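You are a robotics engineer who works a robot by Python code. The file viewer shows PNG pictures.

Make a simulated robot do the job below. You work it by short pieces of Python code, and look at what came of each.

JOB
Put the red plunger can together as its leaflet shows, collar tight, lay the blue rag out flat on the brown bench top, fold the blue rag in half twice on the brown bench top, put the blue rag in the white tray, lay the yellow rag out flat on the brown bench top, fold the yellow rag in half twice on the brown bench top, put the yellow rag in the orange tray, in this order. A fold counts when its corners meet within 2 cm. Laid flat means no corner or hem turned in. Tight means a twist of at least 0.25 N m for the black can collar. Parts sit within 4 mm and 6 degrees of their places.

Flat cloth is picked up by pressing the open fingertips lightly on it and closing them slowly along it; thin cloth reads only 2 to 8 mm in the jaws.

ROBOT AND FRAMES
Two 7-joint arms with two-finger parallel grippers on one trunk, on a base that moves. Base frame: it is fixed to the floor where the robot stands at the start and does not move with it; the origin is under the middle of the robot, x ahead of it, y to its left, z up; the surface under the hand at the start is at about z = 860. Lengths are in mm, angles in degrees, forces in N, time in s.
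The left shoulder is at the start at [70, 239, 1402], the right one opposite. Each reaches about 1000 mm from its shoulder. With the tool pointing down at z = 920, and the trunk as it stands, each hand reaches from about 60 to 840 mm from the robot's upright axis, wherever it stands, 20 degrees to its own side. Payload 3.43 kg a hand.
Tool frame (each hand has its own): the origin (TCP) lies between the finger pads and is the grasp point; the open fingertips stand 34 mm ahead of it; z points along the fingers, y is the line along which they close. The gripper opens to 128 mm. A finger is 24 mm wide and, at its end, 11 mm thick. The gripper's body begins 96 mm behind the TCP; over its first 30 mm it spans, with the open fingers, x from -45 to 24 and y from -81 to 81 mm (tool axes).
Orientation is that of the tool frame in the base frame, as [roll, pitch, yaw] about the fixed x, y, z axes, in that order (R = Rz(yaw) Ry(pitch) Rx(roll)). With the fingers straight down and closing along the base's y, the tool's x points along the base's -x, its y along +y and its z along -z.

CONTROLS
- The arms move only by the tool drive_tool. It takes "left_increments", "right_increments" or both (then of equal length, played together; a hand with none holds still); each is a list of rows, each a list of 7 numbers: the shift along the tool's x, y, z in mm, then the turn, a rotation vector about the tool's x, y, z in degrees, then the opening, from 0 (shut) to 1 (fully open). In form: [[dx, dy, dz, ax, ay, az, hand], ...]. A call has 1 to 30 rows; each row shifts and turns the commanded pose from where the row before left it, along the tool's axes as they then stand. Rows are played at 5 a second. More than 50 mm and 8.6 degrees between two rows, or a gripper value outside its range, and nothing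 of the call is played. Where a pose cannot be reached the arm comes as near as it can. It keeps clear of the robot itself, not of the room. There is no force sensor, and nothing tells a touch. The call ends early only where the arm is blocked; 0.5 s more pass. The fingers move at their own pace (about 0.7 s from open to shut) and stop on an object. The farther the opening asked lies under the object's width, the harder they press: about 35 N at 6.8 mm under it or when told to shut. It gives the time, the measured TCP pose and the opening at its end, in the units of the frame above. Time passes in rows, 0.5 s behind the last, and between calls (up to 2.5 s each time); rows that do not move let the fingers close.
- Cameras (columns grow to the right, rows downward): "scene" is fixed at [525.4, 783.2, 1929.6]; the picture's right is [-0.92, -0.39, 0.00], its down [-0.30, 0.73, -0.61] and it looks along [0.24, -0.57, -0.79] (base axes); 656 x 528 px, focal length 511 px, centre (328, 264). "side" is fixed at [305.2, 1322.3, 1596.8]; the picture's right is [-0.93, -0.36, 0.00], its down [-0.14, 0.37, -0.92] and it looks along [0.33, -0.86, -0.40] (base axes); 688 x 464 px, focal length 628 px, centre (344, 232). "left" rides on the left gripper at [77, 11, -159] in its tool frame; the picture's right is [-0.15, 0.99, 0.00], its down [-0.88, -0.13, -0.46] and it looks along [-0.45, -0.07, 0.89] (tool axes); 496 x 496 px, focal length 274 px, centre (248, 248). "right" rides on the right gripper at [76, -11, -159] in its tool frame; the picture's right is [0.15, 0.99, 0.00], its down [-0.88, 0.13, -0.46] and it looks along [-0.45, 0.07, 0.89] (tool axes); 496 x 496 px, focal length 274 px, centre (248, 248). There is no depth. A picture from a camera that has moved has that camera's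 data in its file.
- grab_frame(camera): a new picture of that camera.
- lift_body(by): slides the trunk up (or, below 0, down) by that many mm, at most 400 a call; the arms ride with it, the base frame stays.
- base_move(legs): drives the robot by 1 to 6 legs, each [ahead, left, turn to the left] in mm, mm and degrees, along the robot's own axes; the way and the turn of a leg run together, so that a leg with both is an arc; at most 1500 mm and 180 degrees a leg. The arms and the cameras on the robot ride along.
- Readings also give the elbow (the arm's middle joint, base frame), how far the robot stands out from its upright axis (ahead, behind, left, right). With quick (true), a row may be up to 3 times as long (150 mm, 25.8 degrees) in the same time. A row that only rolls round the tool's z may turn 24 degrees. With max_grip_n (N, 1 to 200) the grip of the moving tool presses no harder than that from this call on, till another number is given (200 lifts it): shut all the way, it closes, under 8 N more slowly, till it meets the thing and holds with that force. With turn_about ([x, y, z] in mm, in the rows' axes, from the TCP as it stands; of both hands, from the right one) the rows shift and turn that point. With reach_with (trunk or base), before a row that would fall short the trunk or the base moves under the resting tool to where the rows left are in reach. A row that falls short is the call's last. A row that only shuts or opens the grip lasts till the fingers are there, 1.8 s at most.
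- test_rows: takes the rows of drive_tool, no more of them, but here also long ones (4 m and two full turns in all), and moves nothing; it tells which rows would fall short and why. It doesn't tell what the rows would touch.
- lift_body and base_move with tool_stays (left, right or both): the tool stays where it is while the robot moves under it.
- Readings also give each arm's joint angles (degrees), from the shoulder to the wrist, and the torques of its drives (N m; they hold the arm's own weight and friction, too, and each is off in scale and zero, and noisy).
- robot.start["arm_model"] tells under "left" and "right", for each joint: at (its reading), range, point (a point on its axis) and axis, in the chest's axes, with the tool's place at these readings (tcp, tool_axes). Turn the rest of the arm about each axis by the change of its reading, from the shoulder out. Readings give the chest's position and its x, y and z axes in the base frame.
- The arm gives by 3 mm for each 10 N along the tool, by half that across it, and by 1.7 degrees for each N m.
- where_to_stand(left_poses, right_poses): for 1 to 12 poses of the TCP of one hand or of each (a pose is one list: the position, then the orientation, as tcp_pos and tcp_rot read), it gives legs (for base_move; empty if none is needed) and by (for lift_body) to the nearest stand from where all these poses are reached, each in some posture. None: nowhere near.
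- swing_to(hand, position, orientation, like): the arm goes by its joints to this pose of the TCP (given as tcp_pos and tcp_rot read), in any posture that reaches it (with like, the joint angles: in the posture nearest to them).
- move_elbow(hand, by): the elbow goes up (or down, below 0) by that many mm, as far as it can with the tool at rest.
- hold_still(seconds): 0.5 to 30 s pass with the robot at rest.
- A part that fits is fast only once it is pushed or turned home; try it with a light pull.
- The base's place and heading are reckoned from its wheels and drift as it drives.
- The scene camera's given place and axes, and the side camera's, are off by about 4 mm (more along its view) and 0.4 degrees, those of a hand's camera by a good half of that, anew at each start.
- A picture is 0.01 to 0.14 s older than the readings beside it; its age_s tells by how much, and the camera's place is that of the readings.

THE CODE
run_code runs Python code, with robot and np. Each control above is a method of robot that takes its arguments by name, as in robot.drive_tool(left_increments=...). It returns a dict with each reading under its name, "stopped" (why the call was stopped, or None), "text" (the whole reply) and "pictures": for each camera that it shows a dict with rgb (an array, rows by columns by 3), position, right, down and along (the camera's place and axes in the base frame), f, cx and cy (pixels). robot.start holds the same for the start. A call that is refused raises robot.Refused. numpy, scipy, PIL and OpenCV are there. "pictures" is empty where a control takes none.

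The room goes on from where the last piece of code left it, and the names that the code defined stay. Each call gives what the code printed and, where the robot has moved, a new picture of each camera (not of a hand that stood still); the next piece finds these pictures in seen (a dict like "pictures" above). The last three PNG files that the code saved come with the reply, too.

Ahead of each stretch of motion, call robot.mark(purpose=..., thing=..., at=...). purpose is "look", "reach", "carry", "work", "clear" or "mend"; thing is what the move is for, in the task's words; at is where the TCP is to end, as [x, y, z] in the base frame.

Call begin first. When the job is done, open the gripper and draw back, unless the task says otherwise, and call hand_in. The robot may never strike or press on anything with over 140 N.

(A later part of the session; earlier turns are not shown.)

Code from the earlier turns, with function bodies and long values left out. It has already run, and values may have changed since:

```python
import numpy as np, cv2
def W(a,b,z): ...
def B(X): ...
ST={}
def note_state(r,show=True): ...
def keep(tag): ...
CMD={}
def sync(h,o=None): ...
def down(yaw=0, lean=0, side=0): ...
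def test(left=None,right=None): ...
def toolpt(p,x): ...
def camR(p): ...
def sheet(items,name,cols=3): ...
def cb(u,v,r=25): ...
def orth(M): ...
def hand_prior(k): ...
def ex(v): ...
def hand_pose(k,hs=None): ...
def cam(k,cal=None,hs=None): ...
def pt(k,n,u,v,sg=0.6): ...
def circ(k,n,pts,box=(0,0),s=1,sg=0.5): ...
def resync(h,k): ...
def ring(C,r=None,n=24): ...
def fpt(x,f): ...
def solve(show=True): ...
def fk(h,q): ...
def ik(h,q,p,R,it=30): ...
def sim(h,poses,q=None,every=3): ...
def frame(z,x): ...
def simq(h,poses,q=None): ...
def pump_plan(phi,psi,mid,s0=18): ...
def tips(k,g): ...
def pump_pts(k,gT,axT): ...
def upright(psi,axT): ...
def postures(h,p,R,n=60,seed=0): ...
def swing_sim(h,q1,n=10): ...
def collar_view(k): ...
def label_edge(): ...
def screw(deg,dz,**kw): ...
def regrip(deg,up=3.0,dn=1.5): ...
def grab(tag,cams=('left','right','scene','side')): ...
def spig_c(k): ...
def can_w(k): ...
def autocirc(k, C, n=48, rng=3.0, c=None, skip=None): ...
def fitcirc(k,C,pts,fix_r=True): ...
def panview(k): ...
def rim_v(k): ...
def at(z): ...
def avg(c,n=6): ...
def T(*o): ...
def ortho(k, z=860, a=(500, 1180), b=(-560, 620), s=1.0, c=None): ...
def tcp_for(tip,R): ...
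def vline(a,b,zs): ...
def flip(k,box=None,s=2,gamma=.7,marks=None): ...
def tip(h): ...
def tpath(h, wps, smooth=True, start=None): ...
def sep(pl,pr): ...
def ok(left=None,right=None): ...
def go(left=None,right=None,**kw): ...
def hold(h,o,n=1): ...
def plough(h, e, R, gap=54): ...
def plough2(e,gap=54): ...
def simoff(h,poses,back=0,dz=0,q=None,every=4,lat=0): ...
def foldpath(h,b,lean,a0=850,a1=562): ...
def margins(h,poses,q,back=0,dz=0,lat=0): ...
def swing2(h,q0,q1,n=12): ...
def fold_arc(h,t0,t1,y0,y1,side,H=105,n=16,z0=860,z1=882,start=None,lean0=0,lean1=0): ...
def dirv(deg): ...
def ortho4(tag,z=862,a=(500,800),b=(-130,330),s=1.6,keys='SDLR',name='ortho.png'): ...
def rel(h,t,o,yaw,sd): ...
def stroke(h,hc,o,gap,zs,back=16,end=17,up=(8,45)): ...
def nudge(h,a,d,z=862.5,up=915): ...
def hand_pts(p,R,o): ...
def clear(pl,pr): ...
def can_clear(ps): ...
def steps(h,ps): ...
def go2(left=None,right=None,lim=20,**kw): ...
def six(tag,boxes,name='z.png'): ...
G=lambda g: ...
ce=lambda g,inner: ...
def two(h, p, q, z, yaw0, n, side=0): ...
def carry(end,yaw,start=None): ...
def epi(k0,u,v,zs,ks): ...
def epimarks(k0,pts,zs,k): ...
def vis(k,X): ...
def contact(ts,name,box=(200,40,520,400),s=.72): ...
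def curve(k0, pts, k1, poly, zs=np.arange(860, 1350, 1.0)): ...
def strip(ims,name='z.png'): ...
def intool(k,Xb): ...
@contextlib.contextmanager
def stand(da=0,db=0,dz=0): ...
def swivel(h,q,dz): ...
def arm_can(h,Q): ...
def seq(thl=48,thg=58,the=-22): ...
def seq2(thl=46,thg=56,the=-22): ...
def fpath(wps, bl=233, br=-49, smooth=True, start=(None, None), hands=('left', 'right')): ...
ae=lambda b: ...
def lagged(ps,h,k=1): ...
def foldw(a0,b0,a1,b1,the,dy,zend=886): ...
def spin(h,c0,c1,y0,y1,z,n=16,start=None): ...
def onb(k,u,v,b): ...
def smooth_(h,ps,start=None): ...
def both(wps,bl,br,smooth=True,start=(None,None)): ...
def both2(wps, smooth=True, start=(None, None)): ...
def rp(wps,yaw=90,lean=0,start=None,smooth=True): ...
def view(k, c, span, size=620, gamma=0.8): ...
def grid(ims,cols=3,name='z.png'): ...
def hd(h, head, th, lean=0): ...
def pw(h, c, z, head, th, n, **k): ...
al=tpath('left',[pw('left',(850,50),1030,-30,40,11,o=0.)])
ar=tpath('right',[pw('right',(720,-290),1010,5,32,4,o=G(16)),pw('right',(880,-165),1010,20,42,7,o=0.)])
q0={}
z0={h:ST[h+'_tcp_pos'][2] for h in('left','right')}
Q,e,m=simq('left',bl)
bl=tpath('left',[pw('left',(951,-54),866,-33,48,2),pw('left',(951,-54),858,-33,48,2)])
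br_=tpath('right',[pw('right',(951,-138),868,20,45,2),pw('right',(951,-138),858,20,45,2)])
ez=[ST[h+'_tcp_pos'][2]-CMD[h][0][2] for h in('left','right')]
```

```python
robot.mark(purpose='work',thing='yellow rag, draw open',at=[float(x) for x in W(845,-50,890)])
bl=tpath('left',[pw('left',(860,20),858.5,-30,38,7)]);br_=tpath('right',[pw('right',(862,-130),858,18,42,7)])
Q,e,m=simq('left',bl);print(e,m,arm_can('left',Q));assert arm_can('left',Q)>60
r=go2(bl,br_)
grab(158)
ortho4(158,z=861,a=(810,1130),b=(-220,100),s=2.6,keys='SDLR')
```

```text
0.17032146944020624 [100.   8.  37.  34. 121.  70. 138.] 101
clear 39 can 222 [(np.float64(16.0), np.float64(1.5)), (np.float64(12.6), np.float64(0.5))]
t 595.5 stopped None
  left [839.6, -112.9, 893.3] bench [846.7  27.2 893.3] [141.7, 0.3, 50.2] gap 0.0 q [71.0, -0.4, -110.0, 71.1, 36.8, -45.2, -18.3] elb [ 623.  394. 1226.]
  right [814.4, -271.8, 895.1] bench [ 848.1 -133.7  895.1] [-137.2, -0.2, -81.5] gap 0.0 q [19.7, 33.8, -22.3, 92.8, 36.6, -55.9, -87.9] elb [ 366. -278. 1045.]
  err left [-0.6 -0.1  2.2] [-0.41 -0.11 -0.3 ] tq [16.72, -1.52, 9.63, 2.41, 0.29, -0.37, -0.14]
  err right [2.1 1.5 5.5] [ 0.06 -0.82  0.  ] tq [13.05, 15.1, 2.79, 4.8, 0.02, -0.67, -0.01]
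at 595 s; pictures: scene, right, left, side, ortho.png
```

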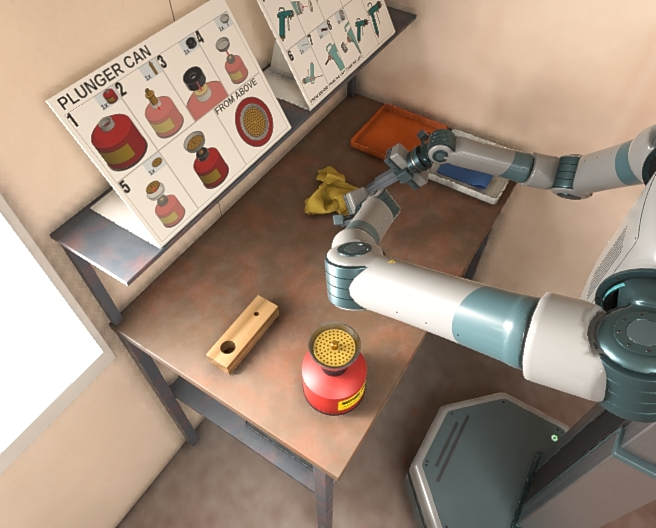

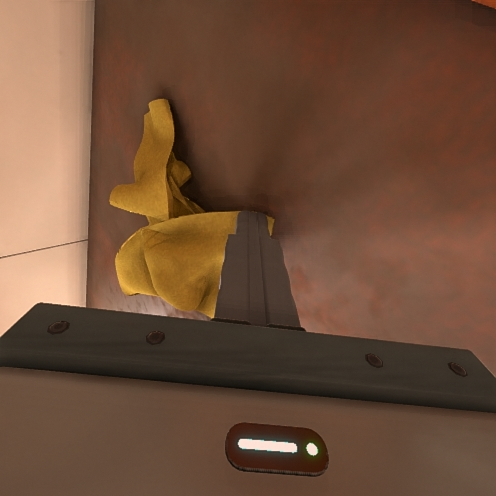

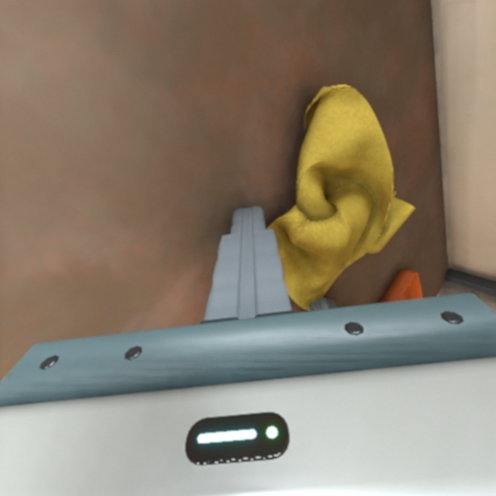

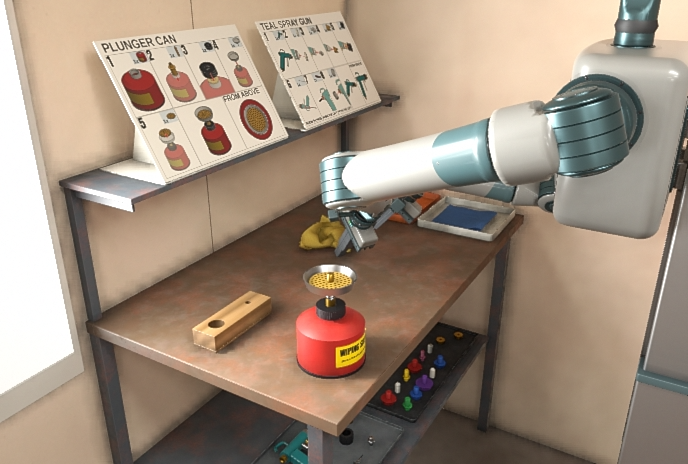

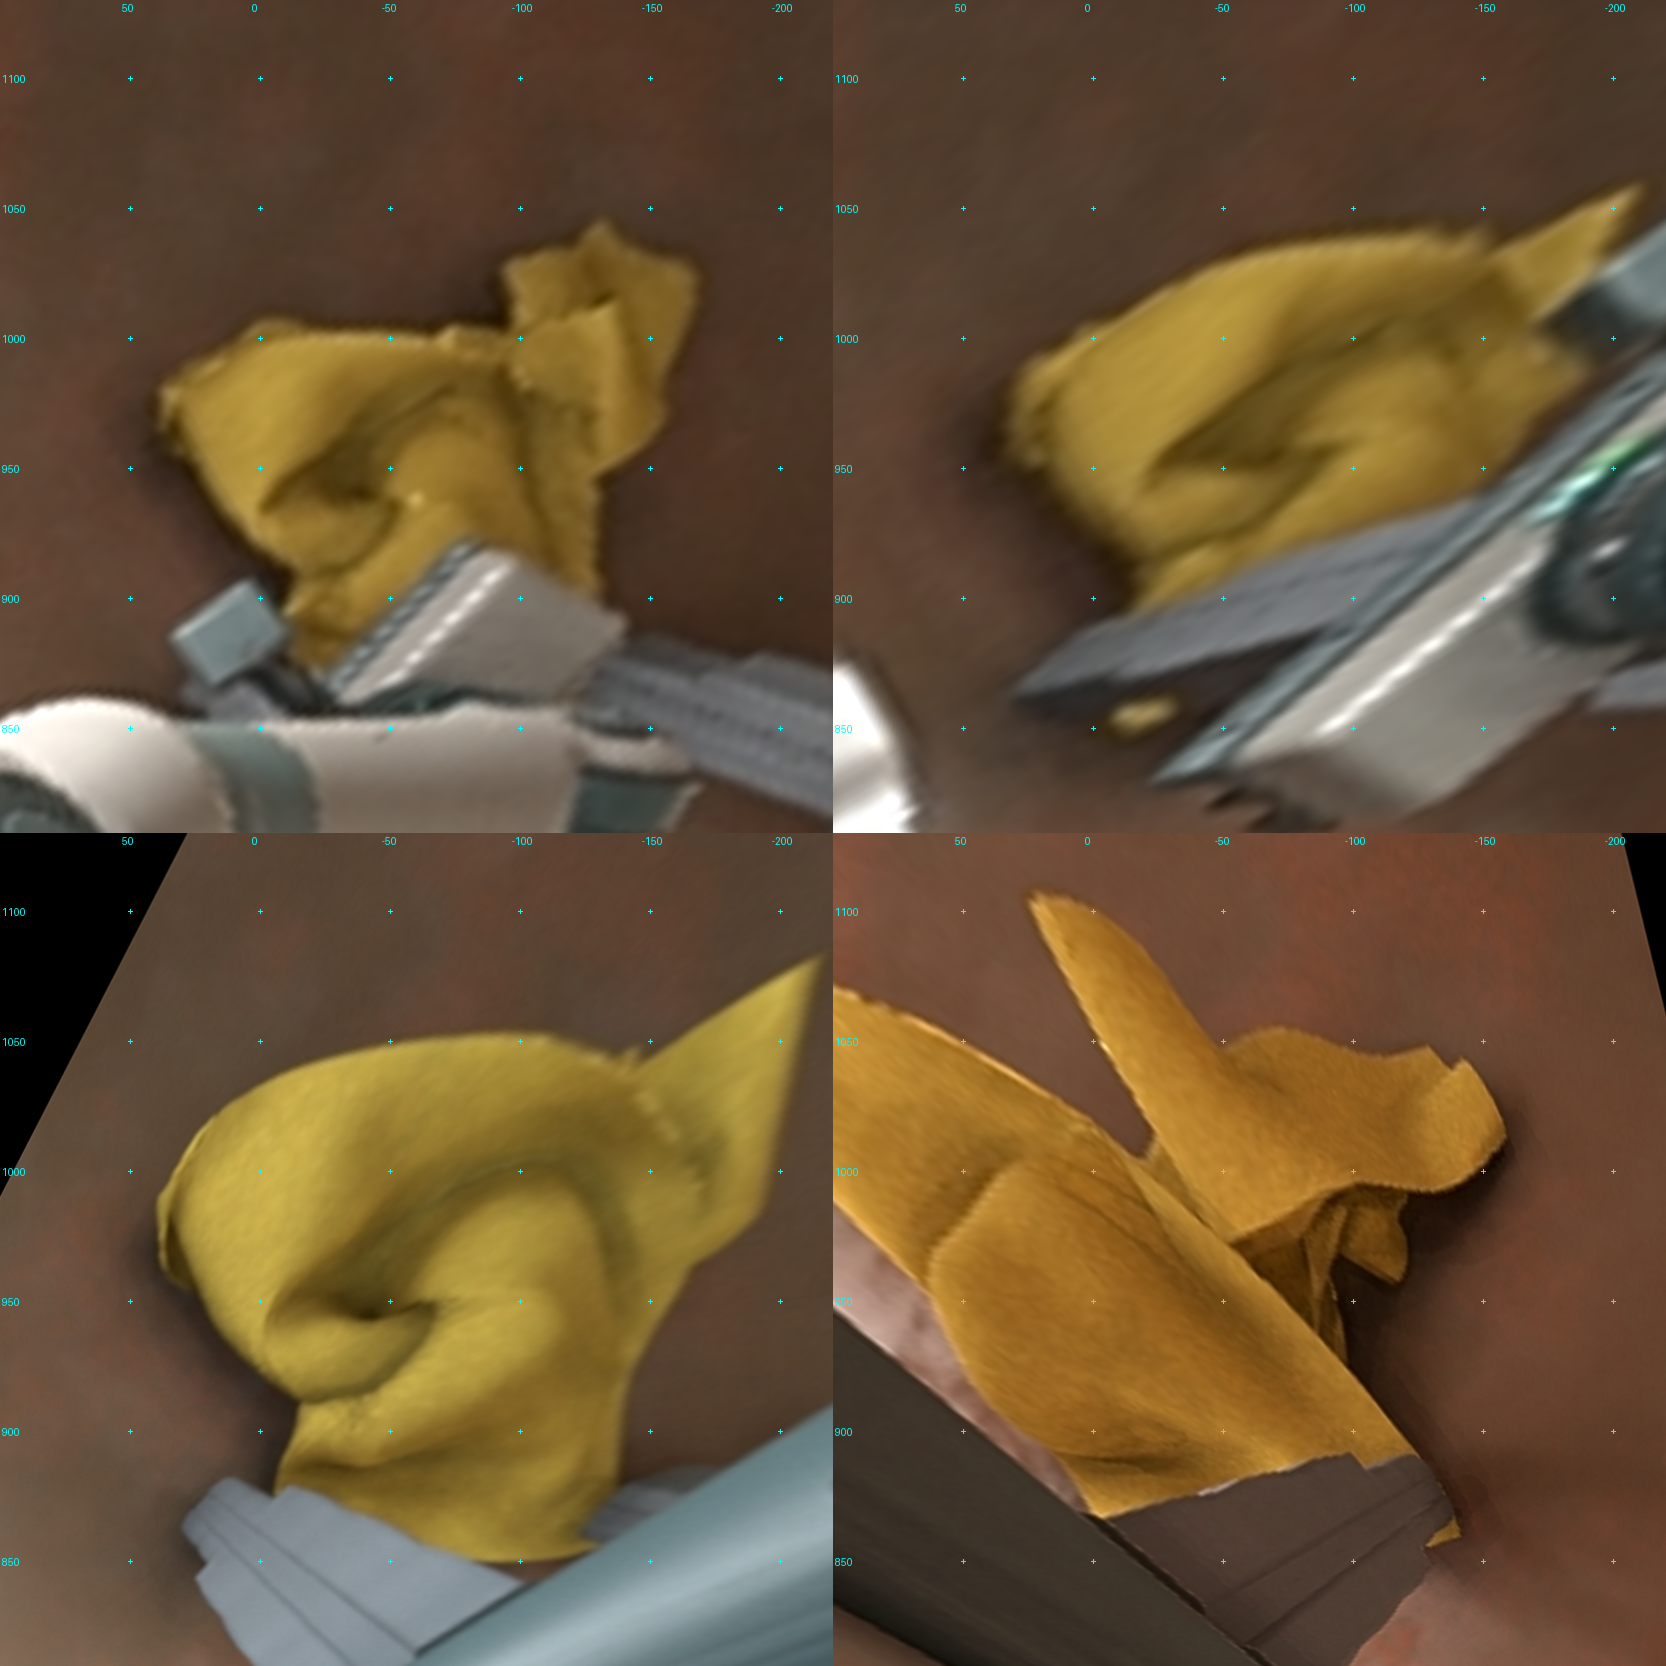

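```python
grid([view(k,(900,-70,875),260) for k in('R158','L158','S158')])
with stand(0,0,80):
    q,_=ik('right',ST['right_joint angles'],*CMD['right'][:2])
    for up in(0,100,200):
        q2=swivel('right',q,up) if up else q
        d1=tpath('right',[pw('right',(540,-140),858.5,0,44,14)])
        _,d2=fpath([('l',506,870,40,48,3),('l',506,805,90,48,3),('u',521,858,48,48,5),('l',511,823,57,54,3),('l',510,872,30,54,4),('c',560,960,0,40,4),('c',680,1150,0,20,6),('c',740,1320,0,10,6)],0,-130,start=(None,d1[-1]))
        Q,e,m=simq('right',d1+d2,q2);eb=np.array([B(fk('right',x)[2][3]) for x in Q]);print(up,round(e,1),m,eb[:,1].min(),eb[0].round(),eb[14].round(),eb[-1].round(),Q[14].round(),Q[-1].round())
```

```text
0 0.3 [26. 40. 94.  2. 80.  1. 80.] -368.8 [ 356. -256. 1102.] [  33. -220. 1105.] [ 514. -362. 1418.] [-33.  24.  -4. 123.   2. -46. -68.] [  79.   49.  -53.  110.   84. -114.  -36.]
100 0.3 [ 41.  69.  80.   2.  80.   1. 117.] -417.4 [ 418. -339. 1204.] [ 171. -389. 1192.] [ 514. -362. 1418.] [-15.  55. -44. 123. -22. -53. -12.] [  79.   49.  -53.  110.   84. -114.  -36.]
200 0.2 [ 69.  68.  32.   2.  71.  19. 137.] -441.5 [ 502. -338. 1304.] [ 338. -414. 1256.] [ 485. -385. 1509.] [  34.   62. -109.  123.  -28.  -67.   21.] [101.  55. -84. 110.  93. -96. -35.]
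at 595 s; pictures: z.png
```

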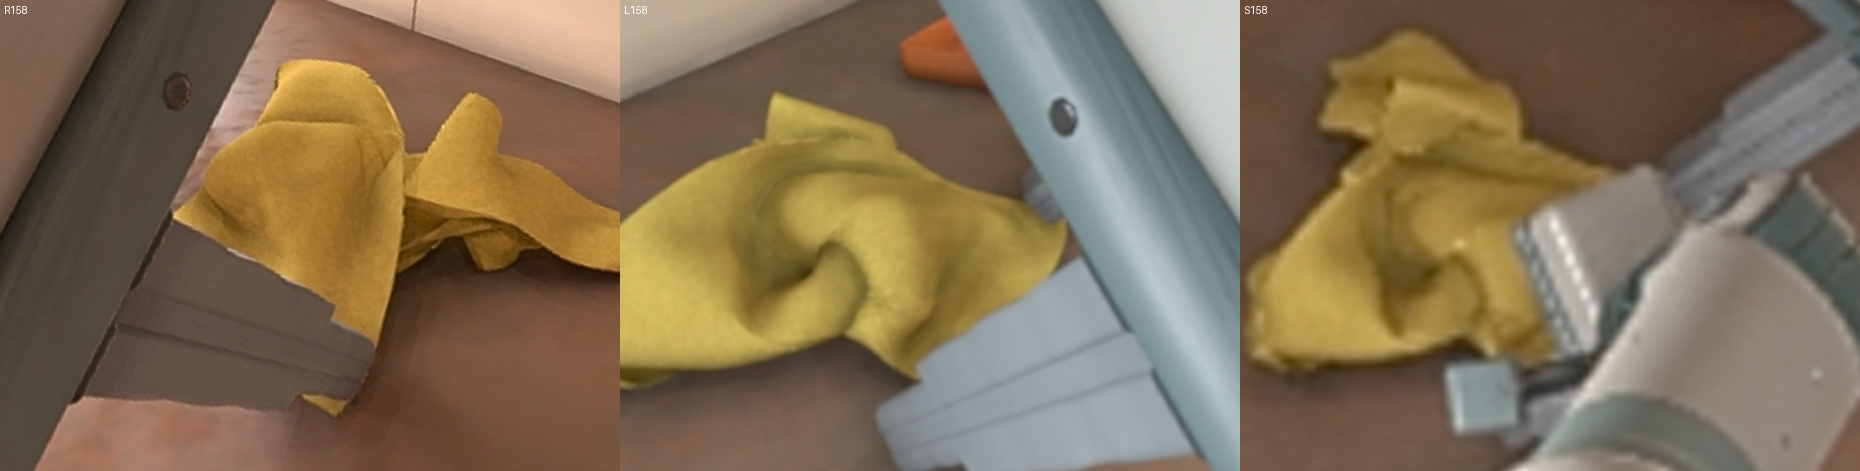

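```python
robot.mark(purpose='work',thing='yellow rag, corner to the bench edge',at=[float(x) for x in W(522,-115,890)])
r=note_state(robot.lift_body(by=80,tool_stays='right'))
sync('left')
print('right err',B(np.array(ST['right_tcp_pos'])-CMD['right'][0]),ST['right_joint torques'])
grab(159,cams=('right',))
six(159,[('R',(170,130,330,290))])
```

```text
t 597.4 stopped None
  left [839.3, -112.3, 970.4] bench [846.3  27.8 970.4] [141.9, 0.1, 50.2] gap 0.0 q [71.2, -0.5, -110.4, 71.2, 37.3, -45.3, -18.3] elb [ 622.  393. 1306.]
  right [814.5, -271.8, 895.1] bench [ 848.2 -133.6  895.1] [-137.4, -0.1, -81.3] gap 0.0 q [18.3, 30.5, -24.0, 81.7, 36.7, -45.6, -93.4] elb [ 364. -256. 1105.]
right err [2.2 1.6 5.5] [12.5, 13.22, 2.62, 4.07, -0.17, -0.57, 0.0]
at 597 s; pictures: scene, left, side, z.png
```

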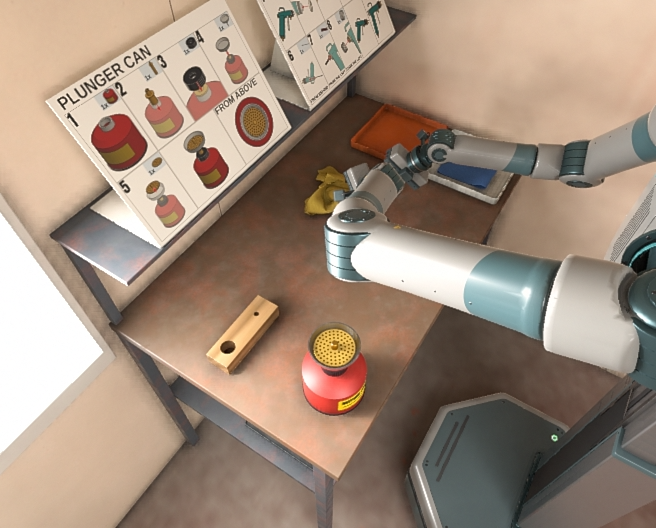

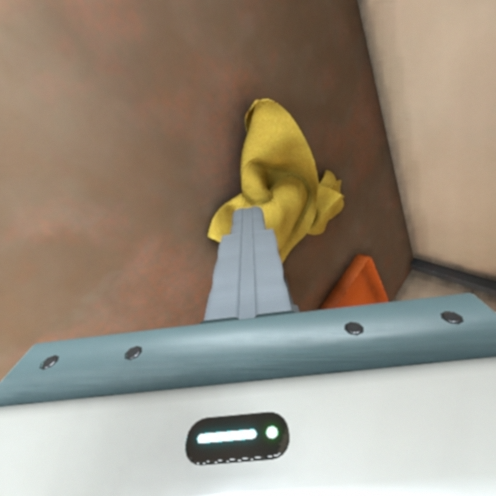

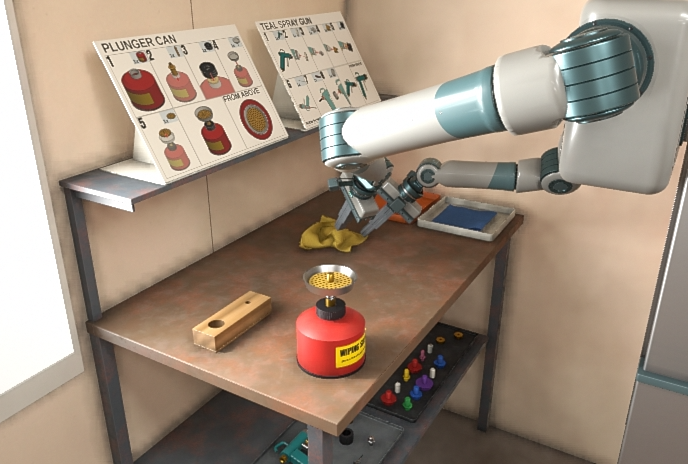

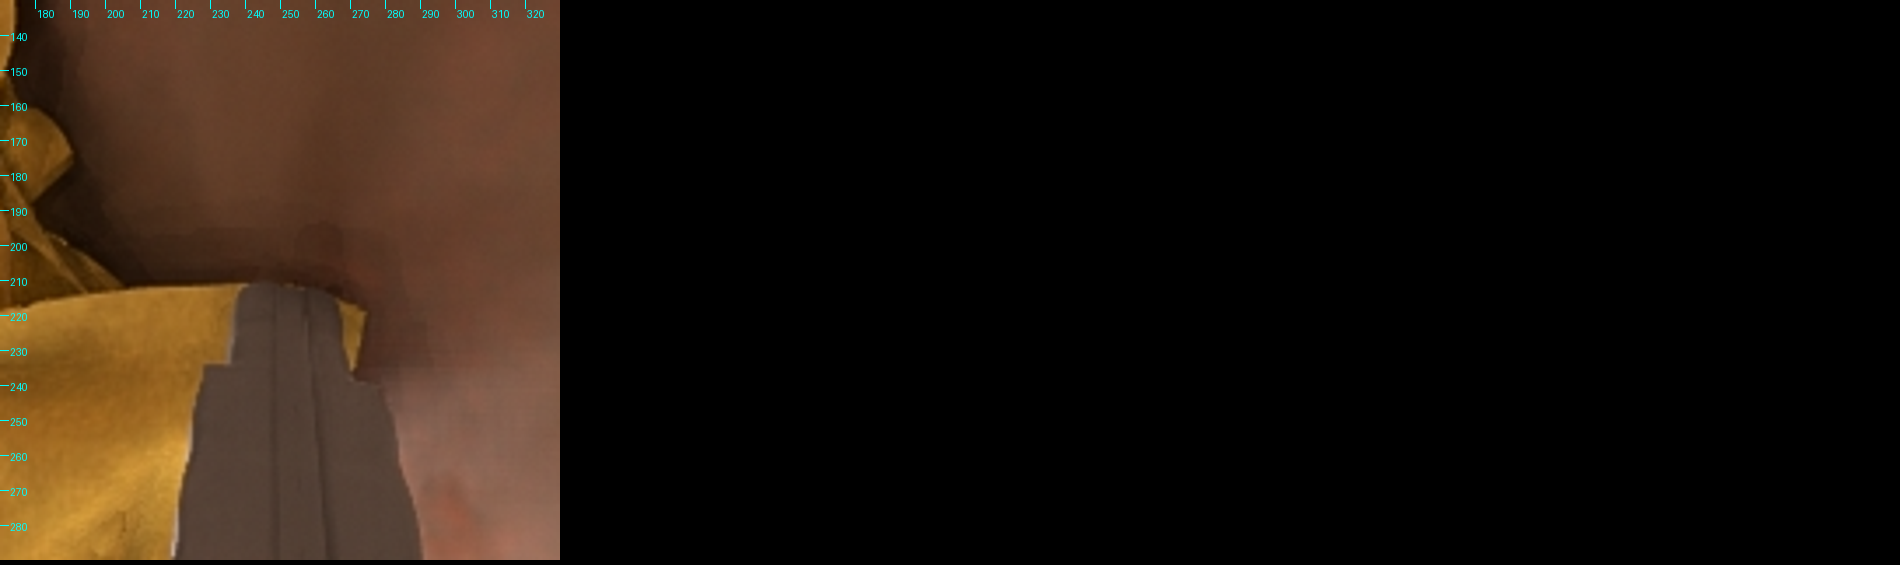

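```python
pr=tpath('right',[pw('right',(850,-130),859,17,42,1),pw('right',(555,-125),859,2,45,12),pw('right',(538,-125),859,0,45,2)])
pl=tpath('left',[dict(t=(790,170,1020),R=down(260,25,-15),o=G(30),n=7),dict(t=(770,260,1090),R=down(270,50),o=G(50),n=6)])
for h,p in(('left',pl),('right',pr)):
    Q,e,m=simq(h,p);eb=np.array([B(fk(h,x)[2][3]) for x in Q]);print(h,e,m,arm_can(h,Q),eb[:,1].min(),Q[-1].round())
    assert arm_can(h,Q)>50 and eb[:,1].min()>-430
r=go2(pl,pr)
grab(160)
ortho4(160,z=861,a=(490,810),b=(-260,60),s=2.6,keys='SDLR')
```

```text
left 0.01834279632377124 [ 92.  24.  37.  49.  46.  69. 110.] 172 404.8 [ 69.  44. -87.  92. 118. -46. -62.]
right 0.19317799359650176 [ 33.  45. 123.  20. 128.  66.  80.] 500 -265.1 [-33.  22.  -5. 124.  -0. -45. -68.]
clear 119 can 83 [(np.float64(26.7), np.float64(5.2)), (np.float64(24.8), np.float64(1.3))]
t 601.8 stopped None
  left [806.8, 155.7, 1114.1] bench [ 770.   286.7 1114.1] [-179.8, 50.0, 80.7] gap 49.9 q [68.0, 43.6, -85.9, 92.6, 116.3, -45.9, -60.7] elb [ 531.  703. 1334.]
  right [494.0, -208.3, 892.1] bench [ 521.6 -123.9  892.1] [-134.7, 0.0, -99.3] gap 0.0 q [-33.4, 20.8, -3.8, 123.5, 0.9, -43.8, -69.9] elb [  24. -198. 1106.]
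  err left [0.  0.7 2.2] [-0.    0.13  0.05] tq [16.41, 5.6, 14.39, 2.96, 0.37, 0.26, -0.14]
  err right [2.  1.1 2.3] [ 0.  -0.3  0.2] tq [-6.03, 7.98, 0.51, 5.9, -0.01, -0.4, -0.14]
at 602 s; pictures: scene, right, left, side, ortho.png
```

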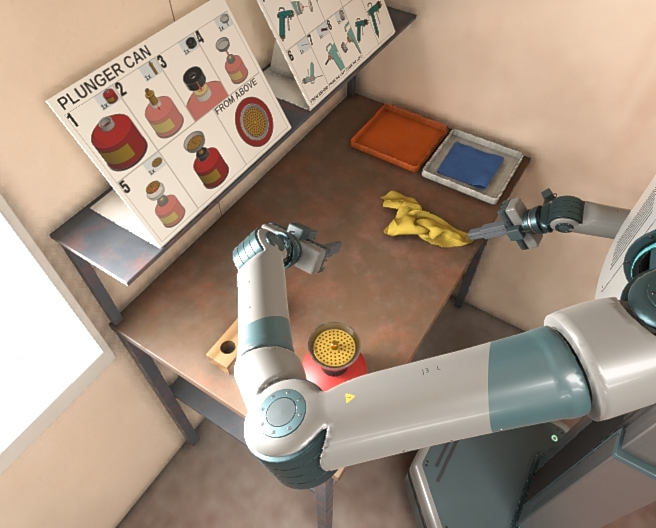

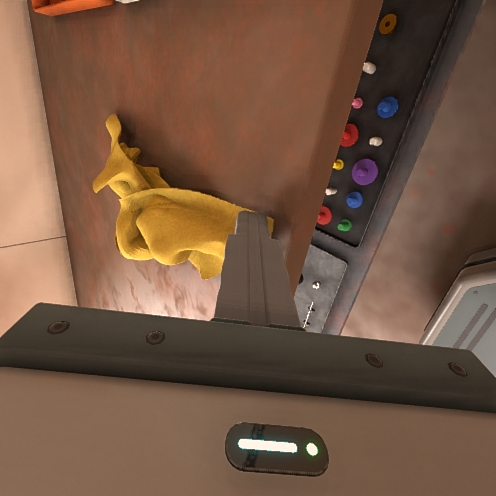

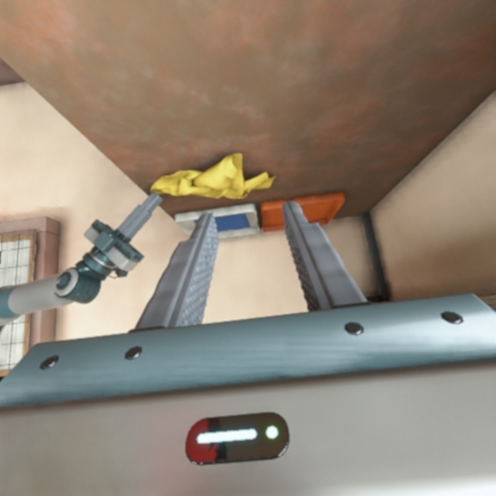

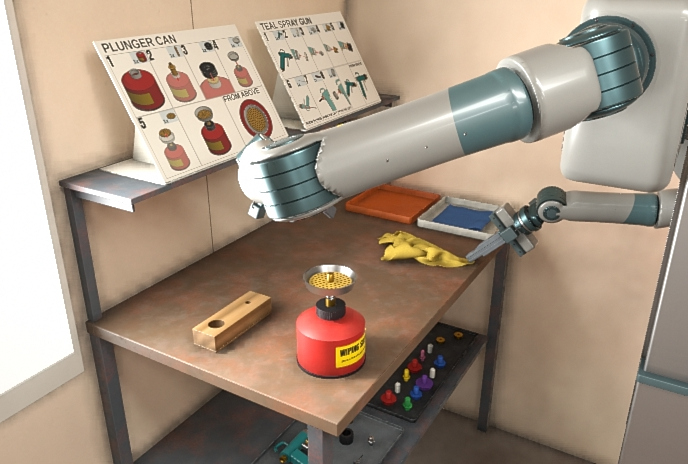

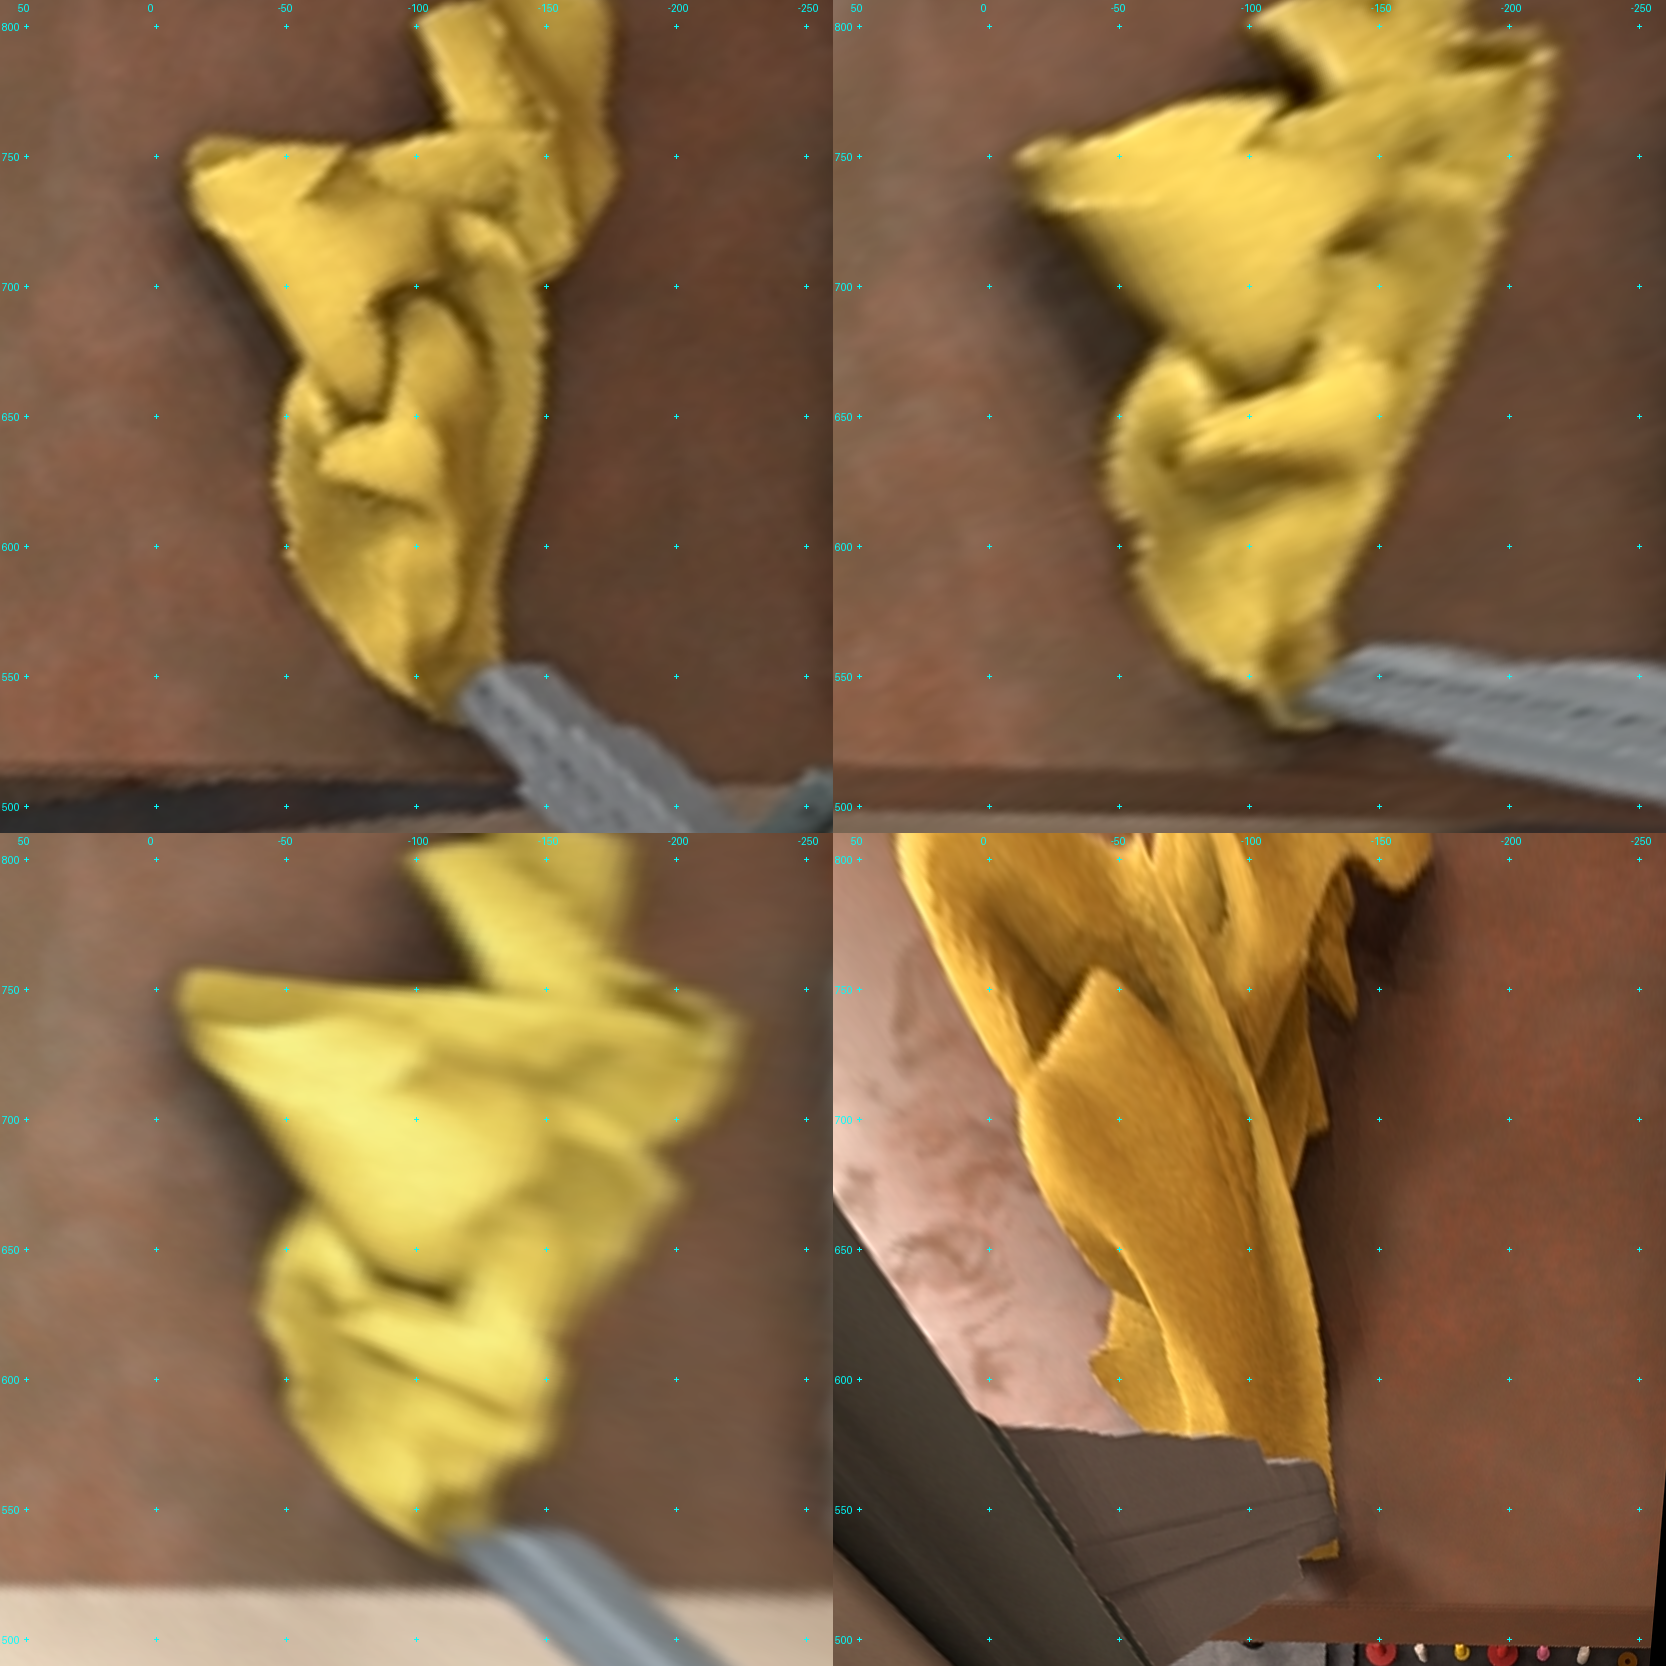

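```python
bq=-120
_,p1=fpath([('l',530,877,6,46,2),('l',505,872,36,48,2),('l',503,822,80,48,3),('u',563,868,86,48,2),('u',563,858,86,48,2),('u',520,858,48,48,7),('u',522,867,52,49,1),('l',509,820,60,54,3),('l',509,832,54,54,1),('l',506,847,42,54,2),('l',509,863,30,54,2),('l',508,872,30,54,2)],0,bq)
pr=lagged(p1,'right')
Q,e,m=simq('right',pr);eb=np.array([B(fk('right',x)[2][3]) for x in Q]);print(len(pr),e,m,eb[:,1].min(),Q[-1].round())
robot.mark(purpose='reach',thing='yellow rag corner',at=[float(x) for x in W(490,bq,904)])
r=go2(None,pr[:12])
r=go2(None,pr[12:])
grab(161)
six(161,[('R',(150,130,330,330)),('S',(450,200,520,270)),('D',(440,230,510,290)),('L',(110,160,200,230))])
```

```text
31 0.18252019494734897 [ 25.  38. 143.  18. 158.  71. 102.] -195.6 [-41.  16.  -1. 123.  -5. -28. -70.]
clear 406 can 83 [(np.float64(12.0), np.float64(1.0))]
t 604.5 stopped None
  left [806.6, 155.6, 1114.2] bench [ 769.9  286.6 1114.2] [-179.8, 50.0, 80.7] gap 49.9 q [68.0, 43.6, -85.9, 92.7, 116.2, -45.9, -60.7] elb [ 531.  703. 1334.]
  right [483.1, -201.5, 852.3] bench [ 509.7 -119.   852.3] [-132.0, -0.1, -99.2] gap 86.4 q [-34.9, 18.2, -4.4, 115.9, -3.3, -32.3, -69.1] elb [  11. -176. 1105.]
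  err right [2.9 1.  2.5] [-0.1 -0.   0.3] tq [-6.16, 7.08, 0.82, 5.65, -0.16, 0.07, 0.01]
clear 425 can 83 [(np.float64(7.7), np.float64(1.7))]
t 609.4 stopped None
  left [806.8, 155.2, 1114.1] bench [ 770.1  286.2 1114.1] [-179.8, 50.0, 80.7] gap 49.9 q [68.1, 43.6, -85.9, 92.7, 116.2, -46.0, -60.6] elb [ 533.  700. 1333.]
  right [464.5, -199.3, 903.9] bench [ 491.  -119.9  903.9] [-126.1, 0.1, -99.4] gap 30.1 q [-41.1, 17.0, -1.1, 123.5, -4.4, -28.6, -69.6] elb [ -26. -172. 1127.]
  err right [ 1.7  0.1 -0.2] [0.1 0.1 0.1] tq [-6.39, 6.41, 1.13, 8.25, -0.29, 1.27, -0.02]
at 609 s; pictures: scene, right, side, z.png
```

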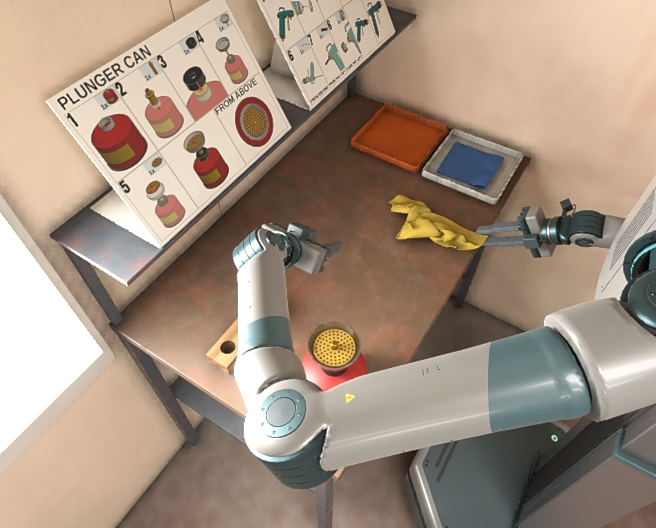

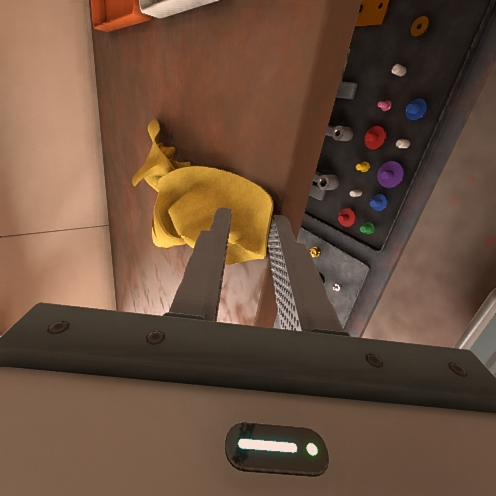

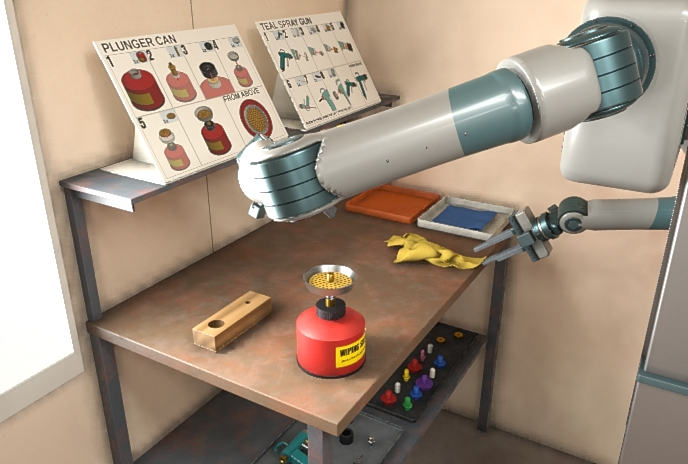

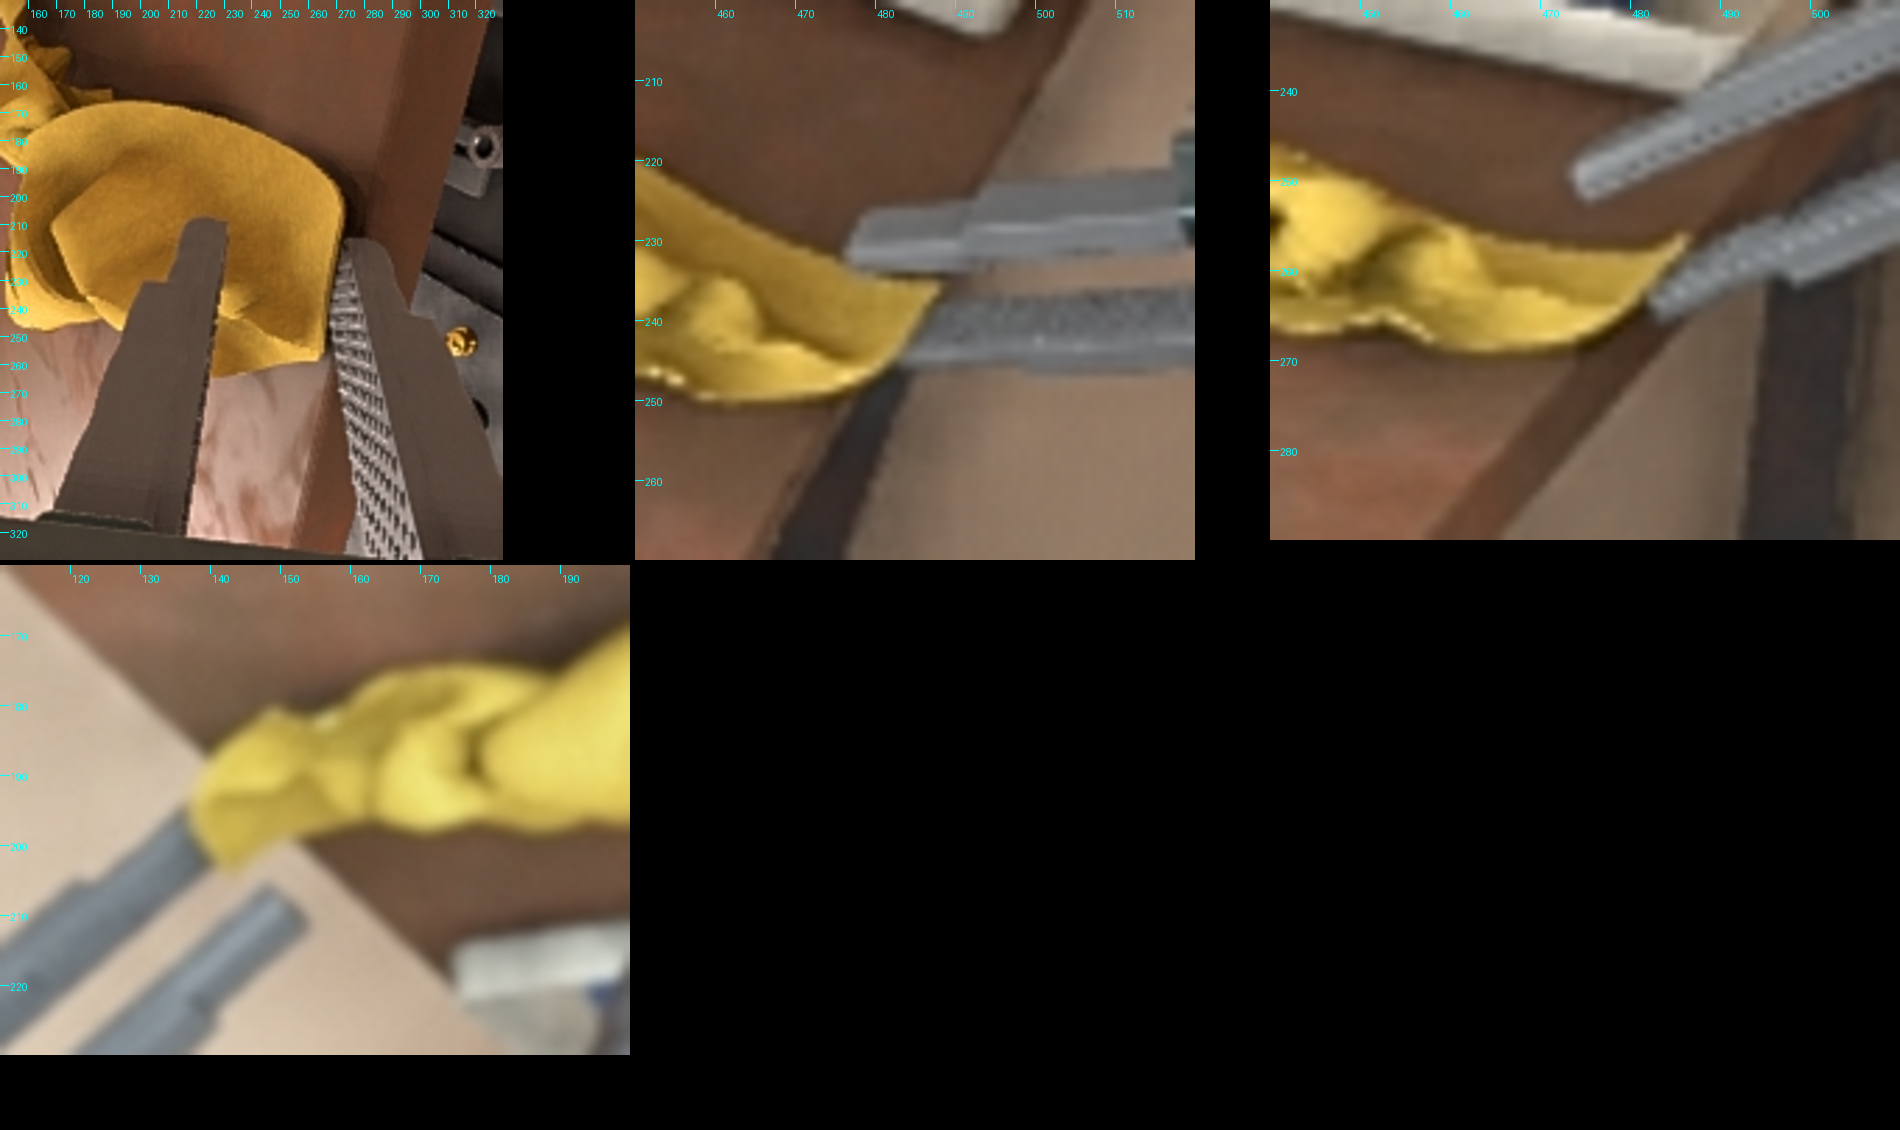

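```python
_,pr=fpath([('l',511,871,14,54,2),('l',513,871,0,54,2)],0,bq)
r=go2(None,lagged(pr,'right'))
for up in(0,60,120):
    q=swivel('right',ST['right_joint angles'],up) if up else ST['right_joint angles']
    LF=tpath('right',[dict(t=(560,-112,950),R=down(90,0,38),n=3),dict(t=(680,-85,1130),R=down(90,0,14),n=6),dict(t=(770,-50,1320),R=down(90,0,5),n=7)])
    Q,e,m=simq('right',LF,q);eb=np.array([B(fk('right',x)[2][3]) for x in Q]);print(up,round(e,1),m,eb[:,1].min(),eb[-1].round(),Q[-1].round())
print(ok(None,LF))
grab(162)
six(162,[('R',(190,170,310,300)),('S',(450,200,520,270))])
```

```text
clear 429 can 83 [(np.float64(3.8), np.float64(0.0))]
t 611.0 stopped None
  left [806.8, 155.3, 1114.1] bench [ 770.1  286.3 1114.1] [-179.8, 50.0, 80.7] gap 49.9 q [68.1, 43.6, -85.9, 92.7, 116.2, -46.0, -60.6] elb [ 533.  700. 1333.]
  right [459.5, -200.3, 891.1] bench [ 486.3 -121.7  891.1] [-126.3, 0.0, -99.2] gap 1.9 q [-41.0, 16.6, -1.3, 121.3, -4.9, -26.6, -69.5] elb [ -28. -171. 1126.]
  err right [ 0.3 -1.7 -0.5] [-0.   0.3  0.3] tq [-6.14, 6.26, 0.8, 8.07, -0.26, 1.29, -0.03]
0 0.3 [ 27.  41.  87.   3.  79.   1. 102.] -331.2 [ 570. -296. 1438.] [  84.   38.  -60.  100.   85. -114.  -32.]
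60 0.3 [ 44.  61.  87.   3.  79.   1. 140.] -399.1 [ 570. -296. 1438.] [  84.   38.  -60.  100.   85. -114.  -32.]
120 0.2 [ 33.  51.   1.   3.  38.  24. 126.] -378.4 [ 499. -238. 1722.] [ 137.   28. -143.  100.  126.  -60.  -46.]
True
at 611 s; pictures: scene, right, side, z.png
```

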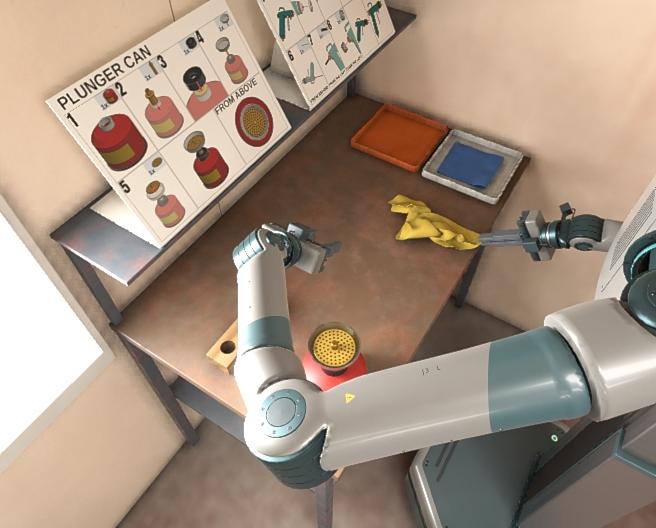

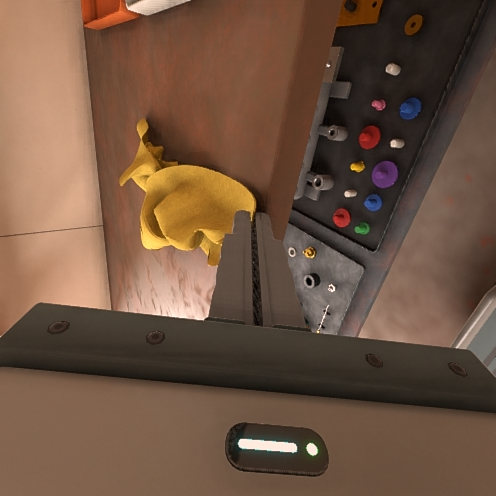

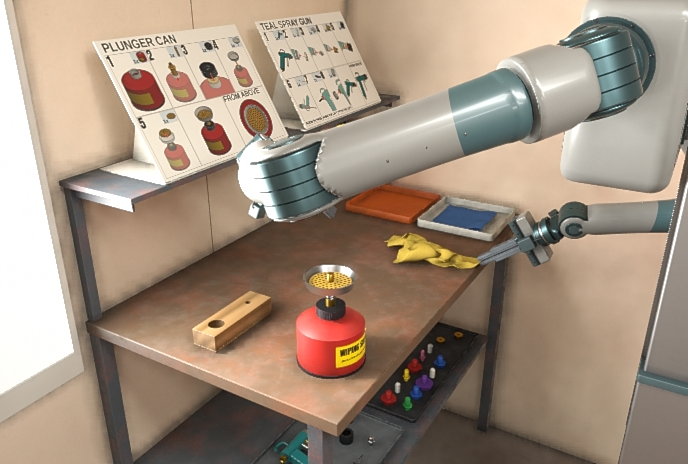

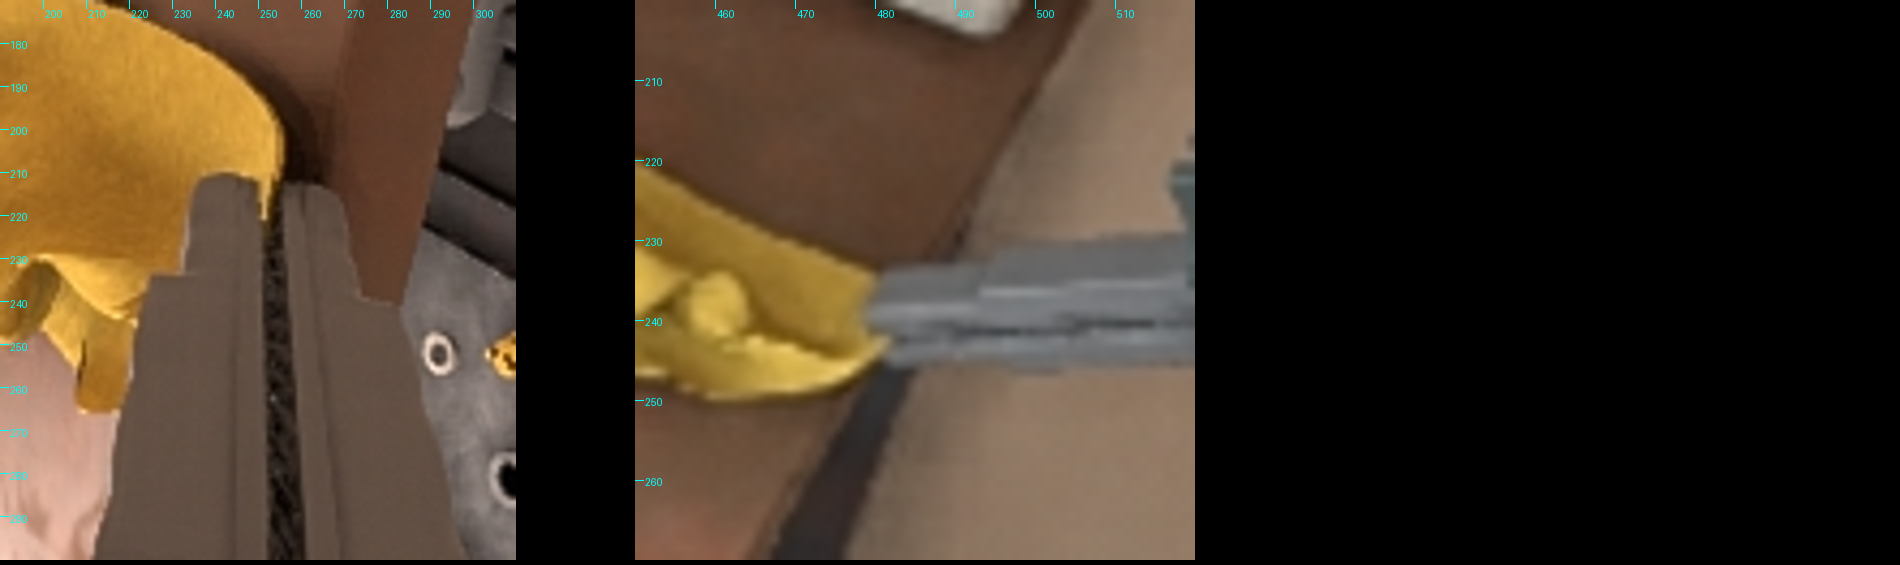

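```python
LF=tpath('right',[dict(t=(565,-112,930),R=down(90,0,34),n=3),dict(t=(690,-85,1100),R=down(90,0,14),n=6),dict(t=(770,-40,1320),R=down(90,0,12),n=7)])
Q,e,m=simq('right',LF);eb=np.array([B(fk('right',x)[2][3]) for x in Q]);print(round(e,1),m,eb[:,1].min(),eb[-1].round(),Q[-1].round())
robot.mark(purpose='carry',thing='yellow rag, lift by a corner',at=[float(x) for x in W(763,-40,1353)])
r=go2(None,LF)
note_state(robot.hold_still(seconds=2.5),False)
grab(163)
grid([view(k,(775,-30,1090),640,size=640) for k in('S163','D163','L163','R163')],cols=2)
```

```text
0.3 [ 27.  41.  91.   8.  85.   1. 102.] -320.1 [ 568. -296. 1419.] [  81.   38.  -56.  107.   79. -114.  -29.]
clear 319 can 83 [(np.float64(37.3), np.float64(6.7))]
t 614.9 stopped None
  left [806.7, 155.6, 1112.7] bench [ 770.   286.6 1112.7] [-179.8, 50.0, 80.7] gap 49.9 q [68.3, 43.9, -86.0, 93.5, 116.0, -45.7, -60.1] elb [ 532.  701. 1336.]
  right [747.4, -166.3, 1354.2] bench [ 764.6  -40.7 1354.2] [-168.0, 0.2, -99.3] gap 1.9 q [83.3, 40.2, -59.0, 108.4, 81.6, -111.4, -27.9] elb [ 561. -305. 1431.]
  err right [ 1.7 -0.7  0.9] [0.2 0.  0.2] tq [26.63, 2.77, 8.81, 0.24, -0.27, 0.44, -0.04]
at 620 s; pictures: scene, right, side, z.png
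```

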